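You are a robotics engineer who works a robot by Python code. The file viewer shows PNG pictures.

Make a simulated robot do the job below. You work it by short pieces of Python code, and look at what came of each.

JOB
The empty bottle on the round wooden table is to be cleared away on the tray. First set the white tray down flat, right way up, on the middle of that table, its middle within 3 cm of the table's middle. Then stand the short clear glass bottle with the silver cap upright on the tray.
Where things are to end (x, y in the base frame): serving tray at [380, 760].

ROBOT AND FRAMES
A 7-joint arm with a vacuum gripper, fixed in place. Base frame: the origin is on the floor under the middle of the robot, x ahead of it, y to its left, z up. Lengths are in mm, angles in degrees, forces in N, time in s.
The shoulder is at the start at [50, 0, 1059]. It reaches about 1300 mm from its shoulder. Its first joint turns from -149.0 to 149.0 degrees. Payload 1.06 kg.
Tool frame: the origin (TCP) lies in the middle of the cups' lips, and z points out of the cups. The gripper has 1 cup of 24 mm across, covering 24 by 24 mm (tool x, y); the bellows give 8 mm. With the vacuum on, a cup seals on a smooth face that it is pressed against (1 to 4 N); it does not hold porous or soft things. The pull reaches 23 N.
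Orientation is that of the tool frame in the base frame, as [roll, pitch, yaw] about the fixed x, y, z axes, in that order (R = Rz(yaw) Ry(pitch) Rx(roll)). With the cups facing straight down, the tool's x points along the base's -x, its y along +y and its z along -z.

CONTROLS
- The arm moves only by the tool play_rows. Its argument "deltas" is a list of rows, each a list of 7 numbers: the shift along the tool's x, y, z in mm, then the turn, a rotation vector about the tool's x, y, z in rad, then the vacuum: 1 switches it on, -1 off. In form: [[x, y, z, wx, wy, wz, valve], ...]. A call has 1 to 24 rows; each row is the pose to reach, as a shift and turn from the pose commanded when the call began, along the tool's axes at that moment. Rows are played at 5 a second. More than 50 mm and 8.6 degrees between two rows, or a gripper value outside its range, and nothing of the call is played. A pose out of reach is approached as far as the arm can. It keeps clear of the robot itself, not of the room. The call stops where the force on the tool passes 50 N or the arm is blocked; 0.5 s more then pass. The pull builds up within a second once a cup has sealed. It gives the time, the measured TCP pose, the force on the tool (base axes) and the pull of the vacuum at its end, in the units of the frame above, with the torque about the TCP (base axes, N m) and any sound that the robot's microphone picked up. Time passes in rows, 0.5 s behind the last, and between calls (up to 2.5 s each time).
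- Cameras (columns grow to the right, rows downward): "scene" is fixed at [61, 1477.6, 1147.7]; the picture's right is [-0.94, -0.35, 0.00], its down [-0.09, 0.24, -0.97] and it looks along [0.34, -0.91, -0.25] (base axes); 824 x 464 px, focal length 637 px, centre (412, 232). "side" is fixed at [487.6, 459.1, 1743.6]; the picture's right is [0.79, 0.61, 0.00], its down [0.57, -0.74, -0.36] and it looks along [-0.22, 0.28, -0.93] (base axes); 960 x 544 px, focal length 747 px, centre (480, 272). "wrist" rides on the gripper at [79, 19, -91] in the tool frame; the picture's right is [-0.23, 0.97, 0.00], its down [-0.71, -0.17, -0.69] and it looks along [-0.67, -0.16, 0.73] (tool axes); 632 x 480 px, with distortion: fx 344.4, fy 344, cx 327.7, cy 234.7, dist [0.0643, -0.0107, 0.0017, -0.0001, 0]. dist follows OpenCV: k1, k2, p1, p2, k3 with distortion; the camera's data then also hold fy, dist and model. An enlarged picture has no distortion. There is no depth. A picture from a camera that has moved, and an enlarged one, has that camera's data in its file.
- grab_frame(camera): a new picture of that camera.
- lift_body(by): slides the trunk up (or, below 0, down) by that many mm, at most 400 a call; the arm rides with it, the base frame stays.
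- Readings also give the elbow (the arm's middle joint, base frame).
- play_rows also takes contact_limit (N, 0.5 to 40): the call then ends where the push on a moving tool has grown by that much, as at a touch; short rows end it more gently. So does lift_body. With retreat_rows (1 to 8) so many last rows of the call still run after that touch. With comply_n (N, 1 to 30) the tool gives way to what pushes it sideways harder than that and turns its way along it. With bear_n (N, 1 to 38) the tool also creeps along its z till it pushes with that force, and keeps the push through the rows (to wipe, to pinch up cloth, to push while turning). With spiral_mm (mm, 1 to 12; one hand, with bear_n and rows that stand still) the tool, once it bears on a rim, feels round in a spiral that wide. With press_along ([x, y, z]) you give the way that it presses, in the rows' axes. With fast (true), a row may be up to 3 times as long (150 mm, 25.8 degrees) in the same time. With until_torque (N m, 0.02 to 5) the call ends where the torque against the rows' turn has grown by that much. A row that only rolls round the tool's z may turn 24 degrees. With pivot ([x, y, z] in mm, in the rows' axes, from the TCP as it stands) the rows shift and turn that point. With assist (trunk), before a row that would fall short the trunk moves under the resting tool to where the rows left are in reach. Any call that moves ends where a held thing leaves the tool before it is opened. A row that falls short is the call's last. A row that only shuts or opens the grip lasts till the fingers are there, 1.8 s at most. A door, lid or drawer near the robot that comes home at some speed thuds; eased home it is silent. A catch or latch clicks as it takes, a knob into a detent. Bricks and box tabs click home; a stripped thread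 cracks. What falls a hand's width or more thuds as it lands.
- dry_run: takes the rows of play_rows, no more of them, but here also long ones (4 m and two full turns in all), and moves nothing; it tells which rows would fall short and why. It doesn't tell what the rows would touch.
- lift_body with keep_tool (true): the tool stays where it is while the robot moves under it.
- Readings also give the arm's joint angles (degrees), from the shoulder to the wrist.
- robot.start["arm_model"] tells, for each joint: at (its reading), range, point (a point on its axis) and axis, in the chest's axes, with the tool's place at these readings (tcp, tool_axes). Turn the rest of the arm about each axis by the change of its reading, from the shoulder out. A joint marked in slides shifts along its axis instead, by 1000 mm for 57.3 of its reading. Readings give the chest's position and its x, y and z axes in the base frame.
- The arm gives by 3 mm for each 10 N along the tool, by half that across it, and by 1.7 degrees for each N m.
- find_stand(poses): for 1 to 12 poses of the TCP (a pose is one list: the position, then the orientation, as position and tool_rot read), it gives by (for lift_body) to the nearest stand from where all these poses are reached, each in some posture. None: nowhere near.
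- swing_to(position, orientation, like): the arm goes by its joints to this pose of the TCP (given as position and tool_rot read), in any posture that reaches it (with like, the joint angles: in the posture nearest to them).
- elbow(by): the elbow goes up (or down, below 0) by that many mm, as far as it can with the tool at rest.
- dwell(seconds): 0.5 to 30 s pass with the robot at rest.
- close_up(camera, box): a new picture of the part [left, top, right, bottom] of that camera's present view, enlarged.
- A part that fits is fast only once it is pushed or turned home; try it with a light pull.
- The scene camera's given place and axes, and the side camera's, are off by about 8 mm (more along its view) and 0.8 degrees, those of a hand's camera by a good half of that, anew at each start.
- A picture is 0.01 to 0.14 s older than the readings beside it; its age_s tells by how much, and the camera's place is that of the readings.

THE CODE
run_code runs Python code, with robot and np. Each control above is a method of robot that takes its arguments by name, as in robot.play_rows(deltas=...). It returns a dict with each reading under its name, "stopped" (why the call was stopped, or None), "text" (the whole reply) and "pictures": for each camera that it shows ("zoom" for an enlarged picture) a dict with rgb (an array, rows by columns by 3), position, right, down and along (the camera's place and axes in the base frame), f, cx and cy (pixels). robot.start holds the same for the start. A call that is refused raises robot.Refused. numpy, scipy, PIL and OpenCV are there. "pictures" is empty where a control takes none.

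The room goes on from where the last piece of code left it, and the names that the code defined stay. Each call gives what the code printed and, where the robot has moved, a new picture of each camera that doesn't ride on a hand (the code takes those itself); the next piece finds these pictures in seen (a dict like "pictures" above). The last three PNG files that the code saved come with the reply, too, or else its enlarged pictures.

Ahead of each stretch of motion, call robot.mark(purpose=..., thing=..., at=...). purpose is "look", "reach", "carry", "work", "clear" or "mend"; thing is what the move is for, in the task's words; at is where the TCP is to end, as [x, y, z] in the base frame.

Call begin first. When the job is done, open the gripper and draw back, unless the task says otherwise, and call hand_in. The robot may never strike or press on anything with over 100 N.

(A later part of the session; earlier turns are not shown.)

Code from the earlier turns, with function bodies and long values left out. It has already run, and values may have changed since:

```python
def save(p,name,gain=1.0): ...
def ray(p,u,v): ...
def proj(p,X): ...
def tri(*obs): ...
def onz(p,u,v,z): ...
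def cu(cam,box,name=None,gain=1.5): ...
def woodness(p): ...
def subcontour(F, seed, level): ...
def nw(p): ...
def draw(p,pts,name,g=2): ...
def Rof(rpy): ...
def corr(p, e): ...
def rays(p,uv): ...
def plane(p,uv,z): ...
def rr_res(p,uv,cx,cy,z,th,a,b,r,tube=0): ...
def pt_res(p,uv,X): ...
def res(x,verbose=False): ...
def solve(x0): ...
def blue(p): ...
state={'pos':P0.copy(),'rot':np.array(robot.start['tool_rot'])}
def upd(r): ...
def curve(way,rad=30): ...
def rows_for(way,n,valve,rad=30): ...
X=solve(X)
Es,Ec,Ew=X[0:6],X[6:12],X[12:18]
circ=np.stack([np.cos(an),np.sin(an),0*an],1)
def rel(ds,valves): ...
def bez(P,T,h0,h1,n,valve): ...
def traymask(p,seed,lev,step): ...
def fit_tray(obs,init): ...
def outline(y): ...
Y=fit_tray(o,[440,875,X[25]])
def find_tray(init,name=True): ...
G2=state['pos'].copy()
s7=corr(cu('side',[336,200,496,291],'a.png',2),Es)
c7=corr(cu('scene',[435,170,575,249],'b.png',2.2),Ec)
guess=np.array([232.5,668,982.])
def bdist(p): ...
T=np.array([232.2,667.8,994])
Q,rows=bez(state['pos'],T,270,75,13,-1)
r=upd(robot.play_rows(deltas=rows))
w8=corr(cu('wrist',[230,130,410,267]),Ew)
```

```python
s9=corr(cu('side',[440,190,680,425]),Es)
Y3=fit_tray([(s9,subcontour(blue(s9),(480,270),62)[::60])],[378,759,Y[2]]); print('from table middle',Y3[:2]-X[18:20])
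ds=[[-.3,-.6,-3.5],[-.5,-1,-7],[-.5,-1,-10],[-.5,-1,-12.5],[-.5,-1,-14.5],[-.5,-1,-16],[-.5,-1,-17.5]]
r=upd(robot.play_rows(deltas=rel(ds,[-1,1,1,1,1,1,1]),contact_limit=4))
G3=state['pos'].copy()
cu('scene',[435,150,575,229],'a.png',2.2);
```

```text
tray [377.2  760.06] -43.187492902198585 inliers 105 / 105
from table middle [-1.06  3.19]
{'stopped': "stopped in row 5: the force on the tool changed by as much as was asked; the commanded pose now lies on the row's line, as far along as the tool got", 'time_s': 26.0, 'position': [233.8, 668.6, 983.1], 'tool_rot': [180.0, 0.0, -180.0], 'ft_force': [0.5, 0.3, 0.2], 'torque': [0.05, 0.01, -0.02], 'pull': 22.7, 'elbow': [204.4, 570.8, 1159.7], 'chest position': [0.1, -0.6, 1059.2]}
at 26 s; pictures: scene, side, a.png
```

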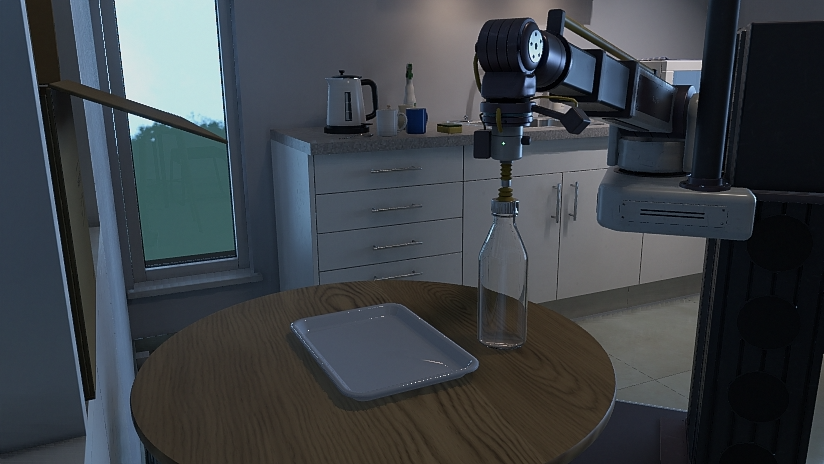

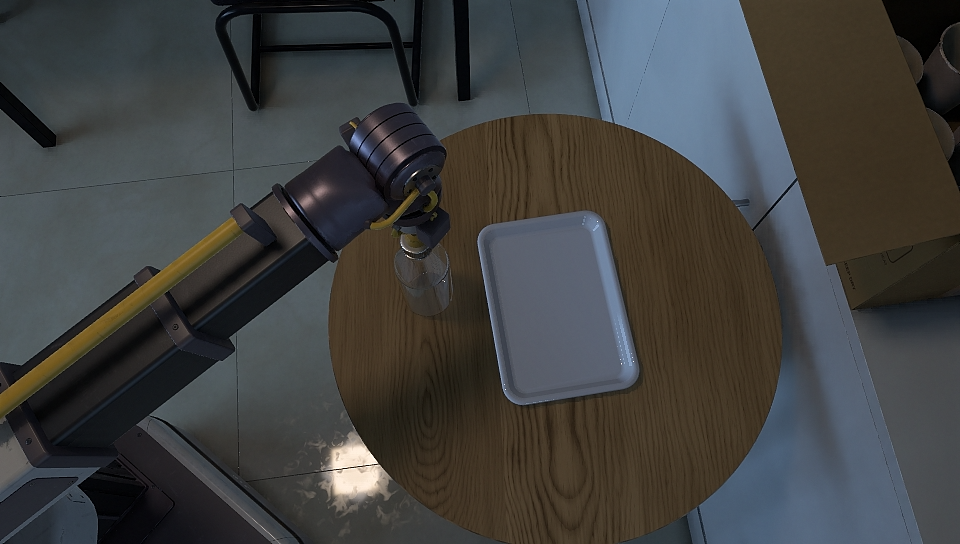

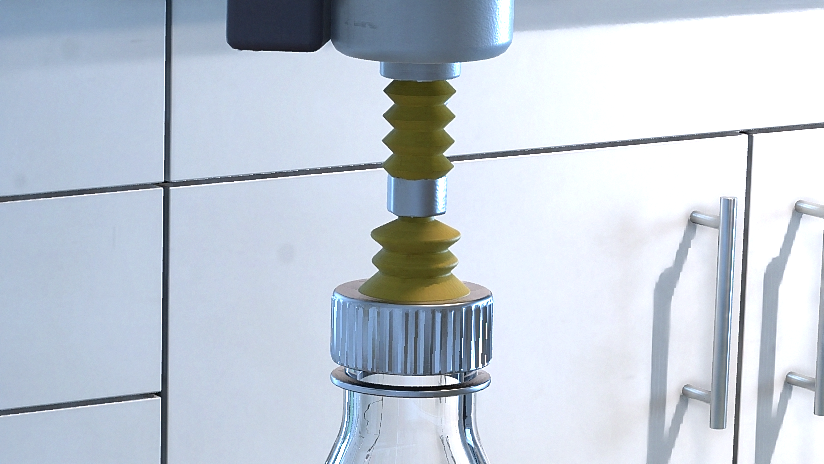

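```python
T=np.array([377.5,759,G3[2]])
robot.mark(purpose='carry',thing='short clear glass bottle with the silver cap',at=[377.5,759,984])
rows=rows_for([G3+[0,0,50],T+[0,0,50],T+[0,0,10]],14,1,30)
r=upd(robot.play_rows(deltas=rows))
cu('scene',[230,170,570,410],'a.png',2.2);
```

```text
{'stopped': None, 'time_s': 29.3, 'position': [377.0, 758.0, 993.2], 'tool_rot': [180.0, 0.0, -180.0], 'ft_force': [-0.4, -1.0, -3.0], 'torque': [0.05, 0.04, -0.01], 'pull': 23.1, 'elbow': [339.0, 667.0, 1172.2], 'chest position': [0.2, -0.6, 1059.3]}
at 29 s; pictures: scene, side, a.png
```

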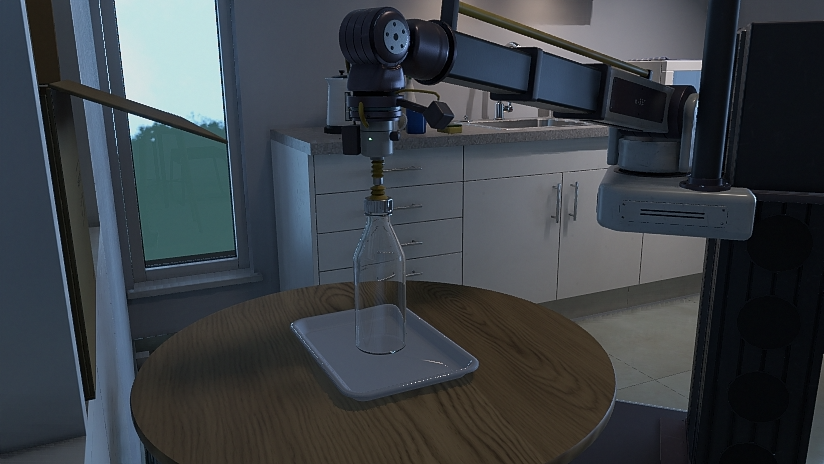

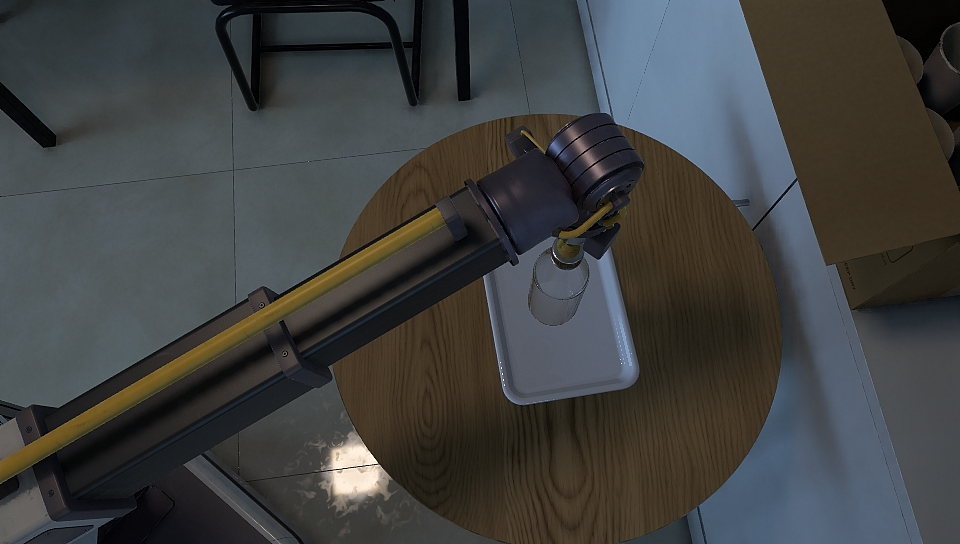

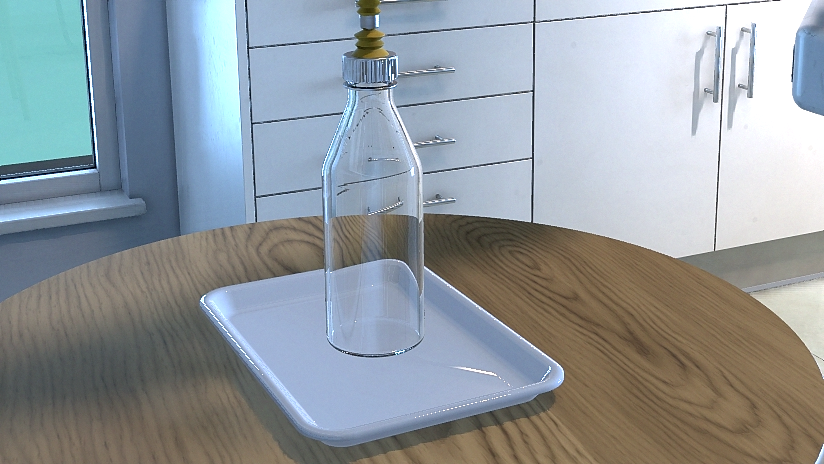

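```python
r=upd(robot.play_rows(deltas=rel([[0,0,-d] for d in (3,5.5,7.5,9,10.5,12,13.5,15)],1),contact_limit=5))
cu('scene',[230,170,570,410],'a.png',2.2);
```

```text
{'stopped': "stopped in row 7: the force on the tool changed by as much as was asked; the commanded pose now lies on the row's line, as far along as the tool got", 'time_s': 31.2, 'position': [376.7, 758.0, 984.9], 'tool_rot': [180.0, 0.0, -180.0], 'ft_force': [-0.2, 0.6, -1.3], 'torque': [0.04, 0.03, 0.01], 'pull': 22.5, 'elbow': [337.6, 668.0, 1164.1], 'chest position': [0.1, -0.6, 1059.2]}
at 31 s; pictures: scene, side, a.png
```

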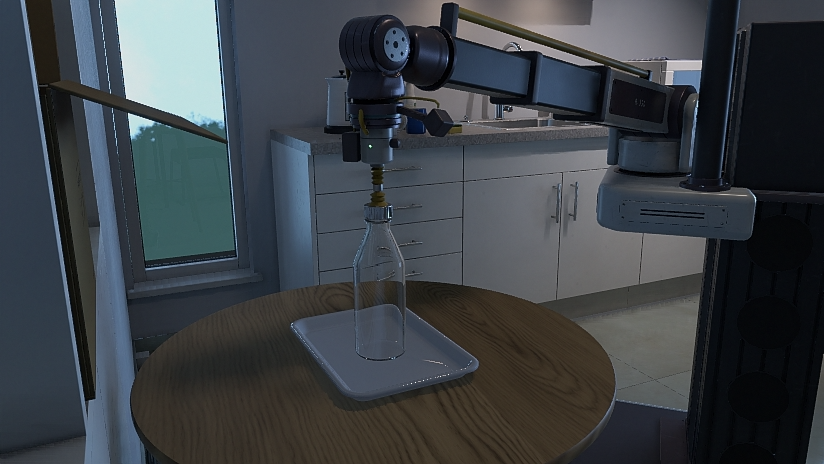

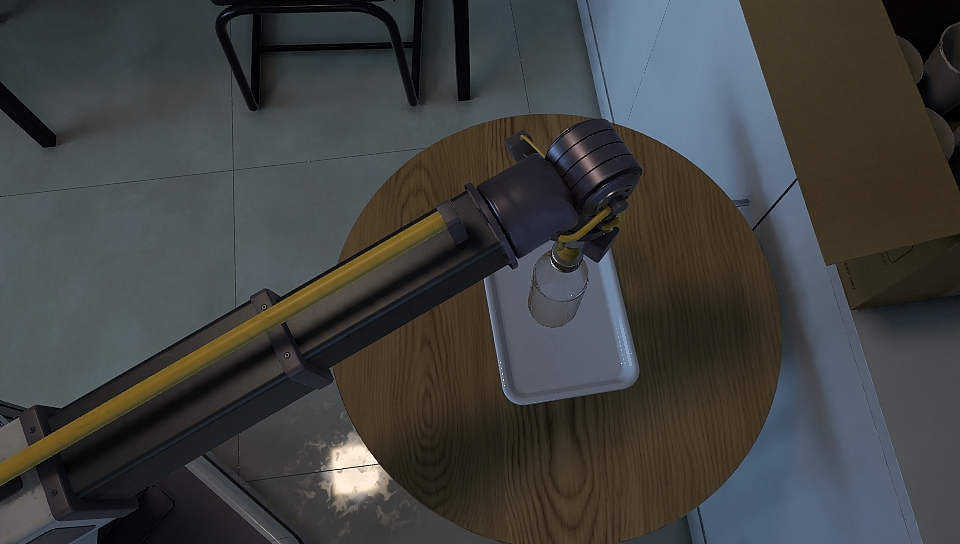

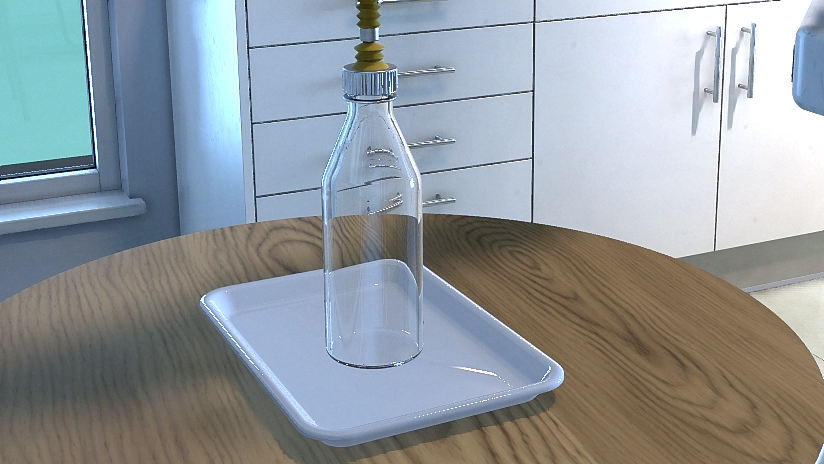

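```python
P=state['pos'].copy(); T=np.array([290,700,1080.])
robot.mark(purpose='clear',thing='short clear glass bottle with the silver cap',at=[float(v) for v in T])
r=upd(robot.play_rows(deltas=rel([[0,0,0]],-1)))
assert r['pull']<2
r=upd(robot.play_rows(deltas=rows_for([P+[0,0,60],T],9,-1,35))); print(r['text'])
s10=corr(cu('side',[440,190,680,425],'a.png',1.7),Es)
Y4=fit_tray([(s10,subcontour(blue(s10),(500,420),62)[::60])],Y3); print('from table middle',Y4[:2]-X[18:20])
c10=corr(cu('scene',[230,170,570,410],'b.png',2.2),Ec)
print(proj(s10,[[376,758,984],[376,758,782]]),proj(c10,[[376,758,984],[376,758,782]]))
```

```text
{'stopped': None, 'time_s': 31.8, 'position': [376.8, 758.2, 984.7], 'tool_rot': [180.0, 0.0, -180.0], 'ft_force': [-0.4, 0.3, 0.7], 'torque': [-0.03, -0.03, 0.0], 'pull': 0.0, 'elbow': [337.6, 668.0, 1164.1], 'chest position': [0.1, -0.6, 1059.3]}
{'stopped': None, 'time_s': 33.9, 'position': [289.6, 699.9, 1081.9], 'tool_rot': [180.0, 0.1, -180.0], 'ft_force': [0.0, -0.8, 0.5], 'torque': [-0.02, 0.04, 0.0], 'pull': 0.2, 'elbow': [258.3, 606.9, 1247.4], 'chest position': [-0.0, -0.7, 1059.3]}
time_s: 33.9
position: [289.6, 699.9, 1081.9]
tool_rot: [180.0, 0.1, -180.0]
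ft_force: [0.0, -0.8, 0.5]
torque: [-0.02, 0.04, 0.0]
pull: 0.2
joint angles: [-71.1, 106.3, 8.8, 7.8, 0.0, -106.3, 71.1]
elbow: [258.3, 606.9, 1247.4]
joints allow a turn about the tool's z of: [100.0, -240.0]
trunk travel left (down, up): [-554.0, 156.0]
chest position: [-0.0, -0.7, 1059.3]
chest axes: [[1.0, 0.0, 0.0001], [0.0, 1.0, -0.0001], [-0.0001, 0.0001, 1.0]]
tray [377.18 760.05] -43.19759334082359 inliers 105 / 105
from table middle [-1.07  3.18]
[[500.96 143.16]
 [464.45 270.8 ]] [[366.4   67.35]
 [372.95 353.17]]
at 34 s; pictures: scene, side, a.png, b.png
```

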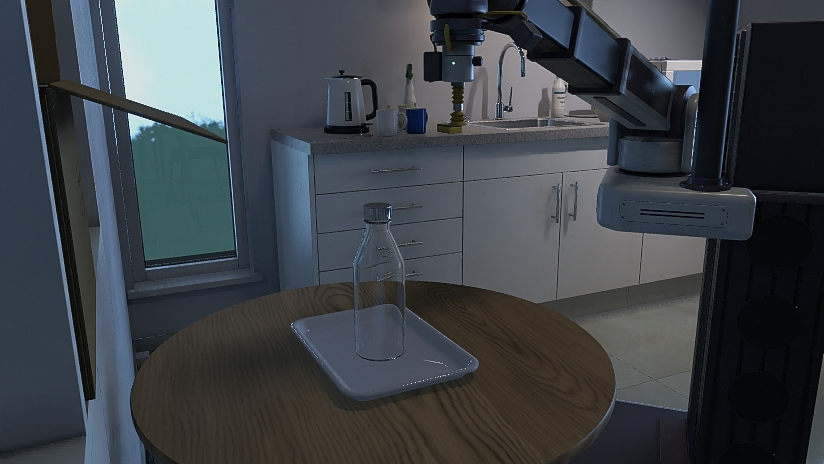

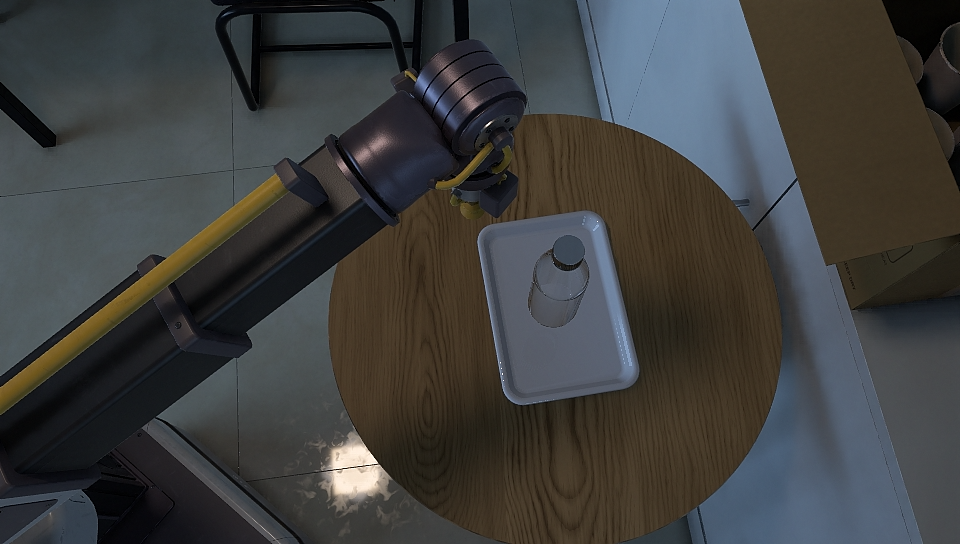

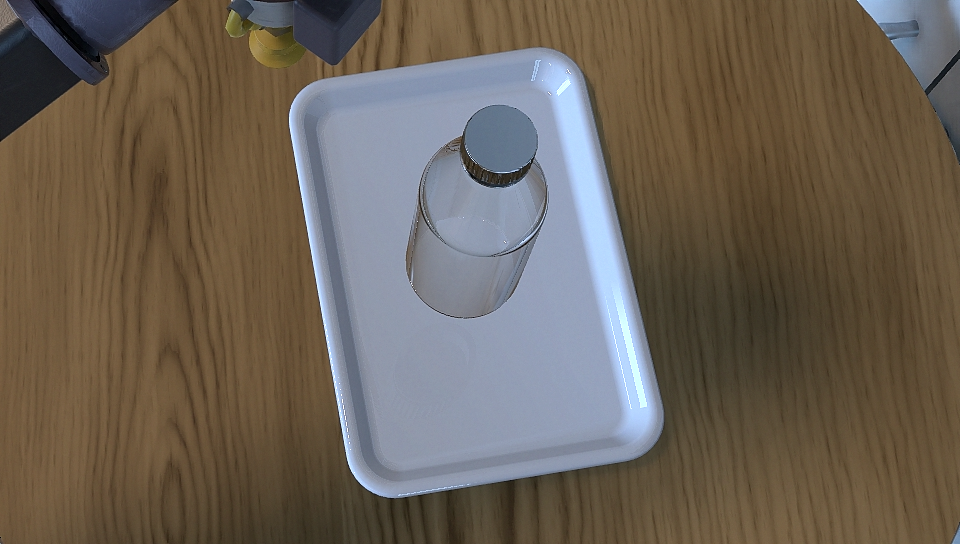

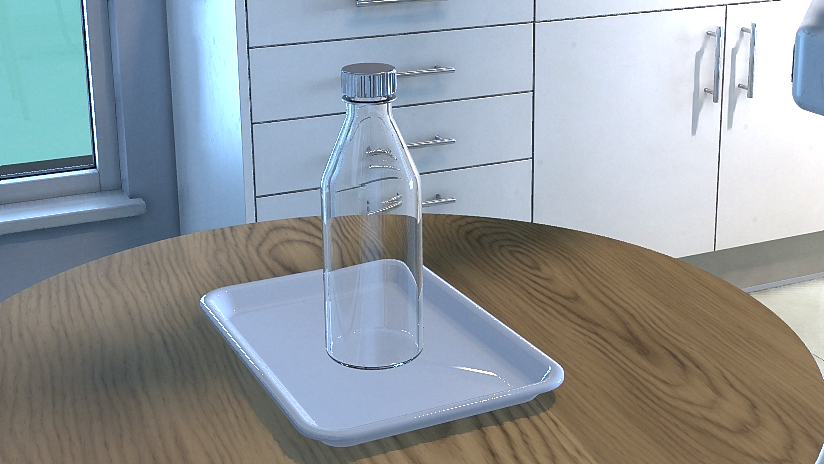

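Request:
hand_in()

```text
Handed in.
```

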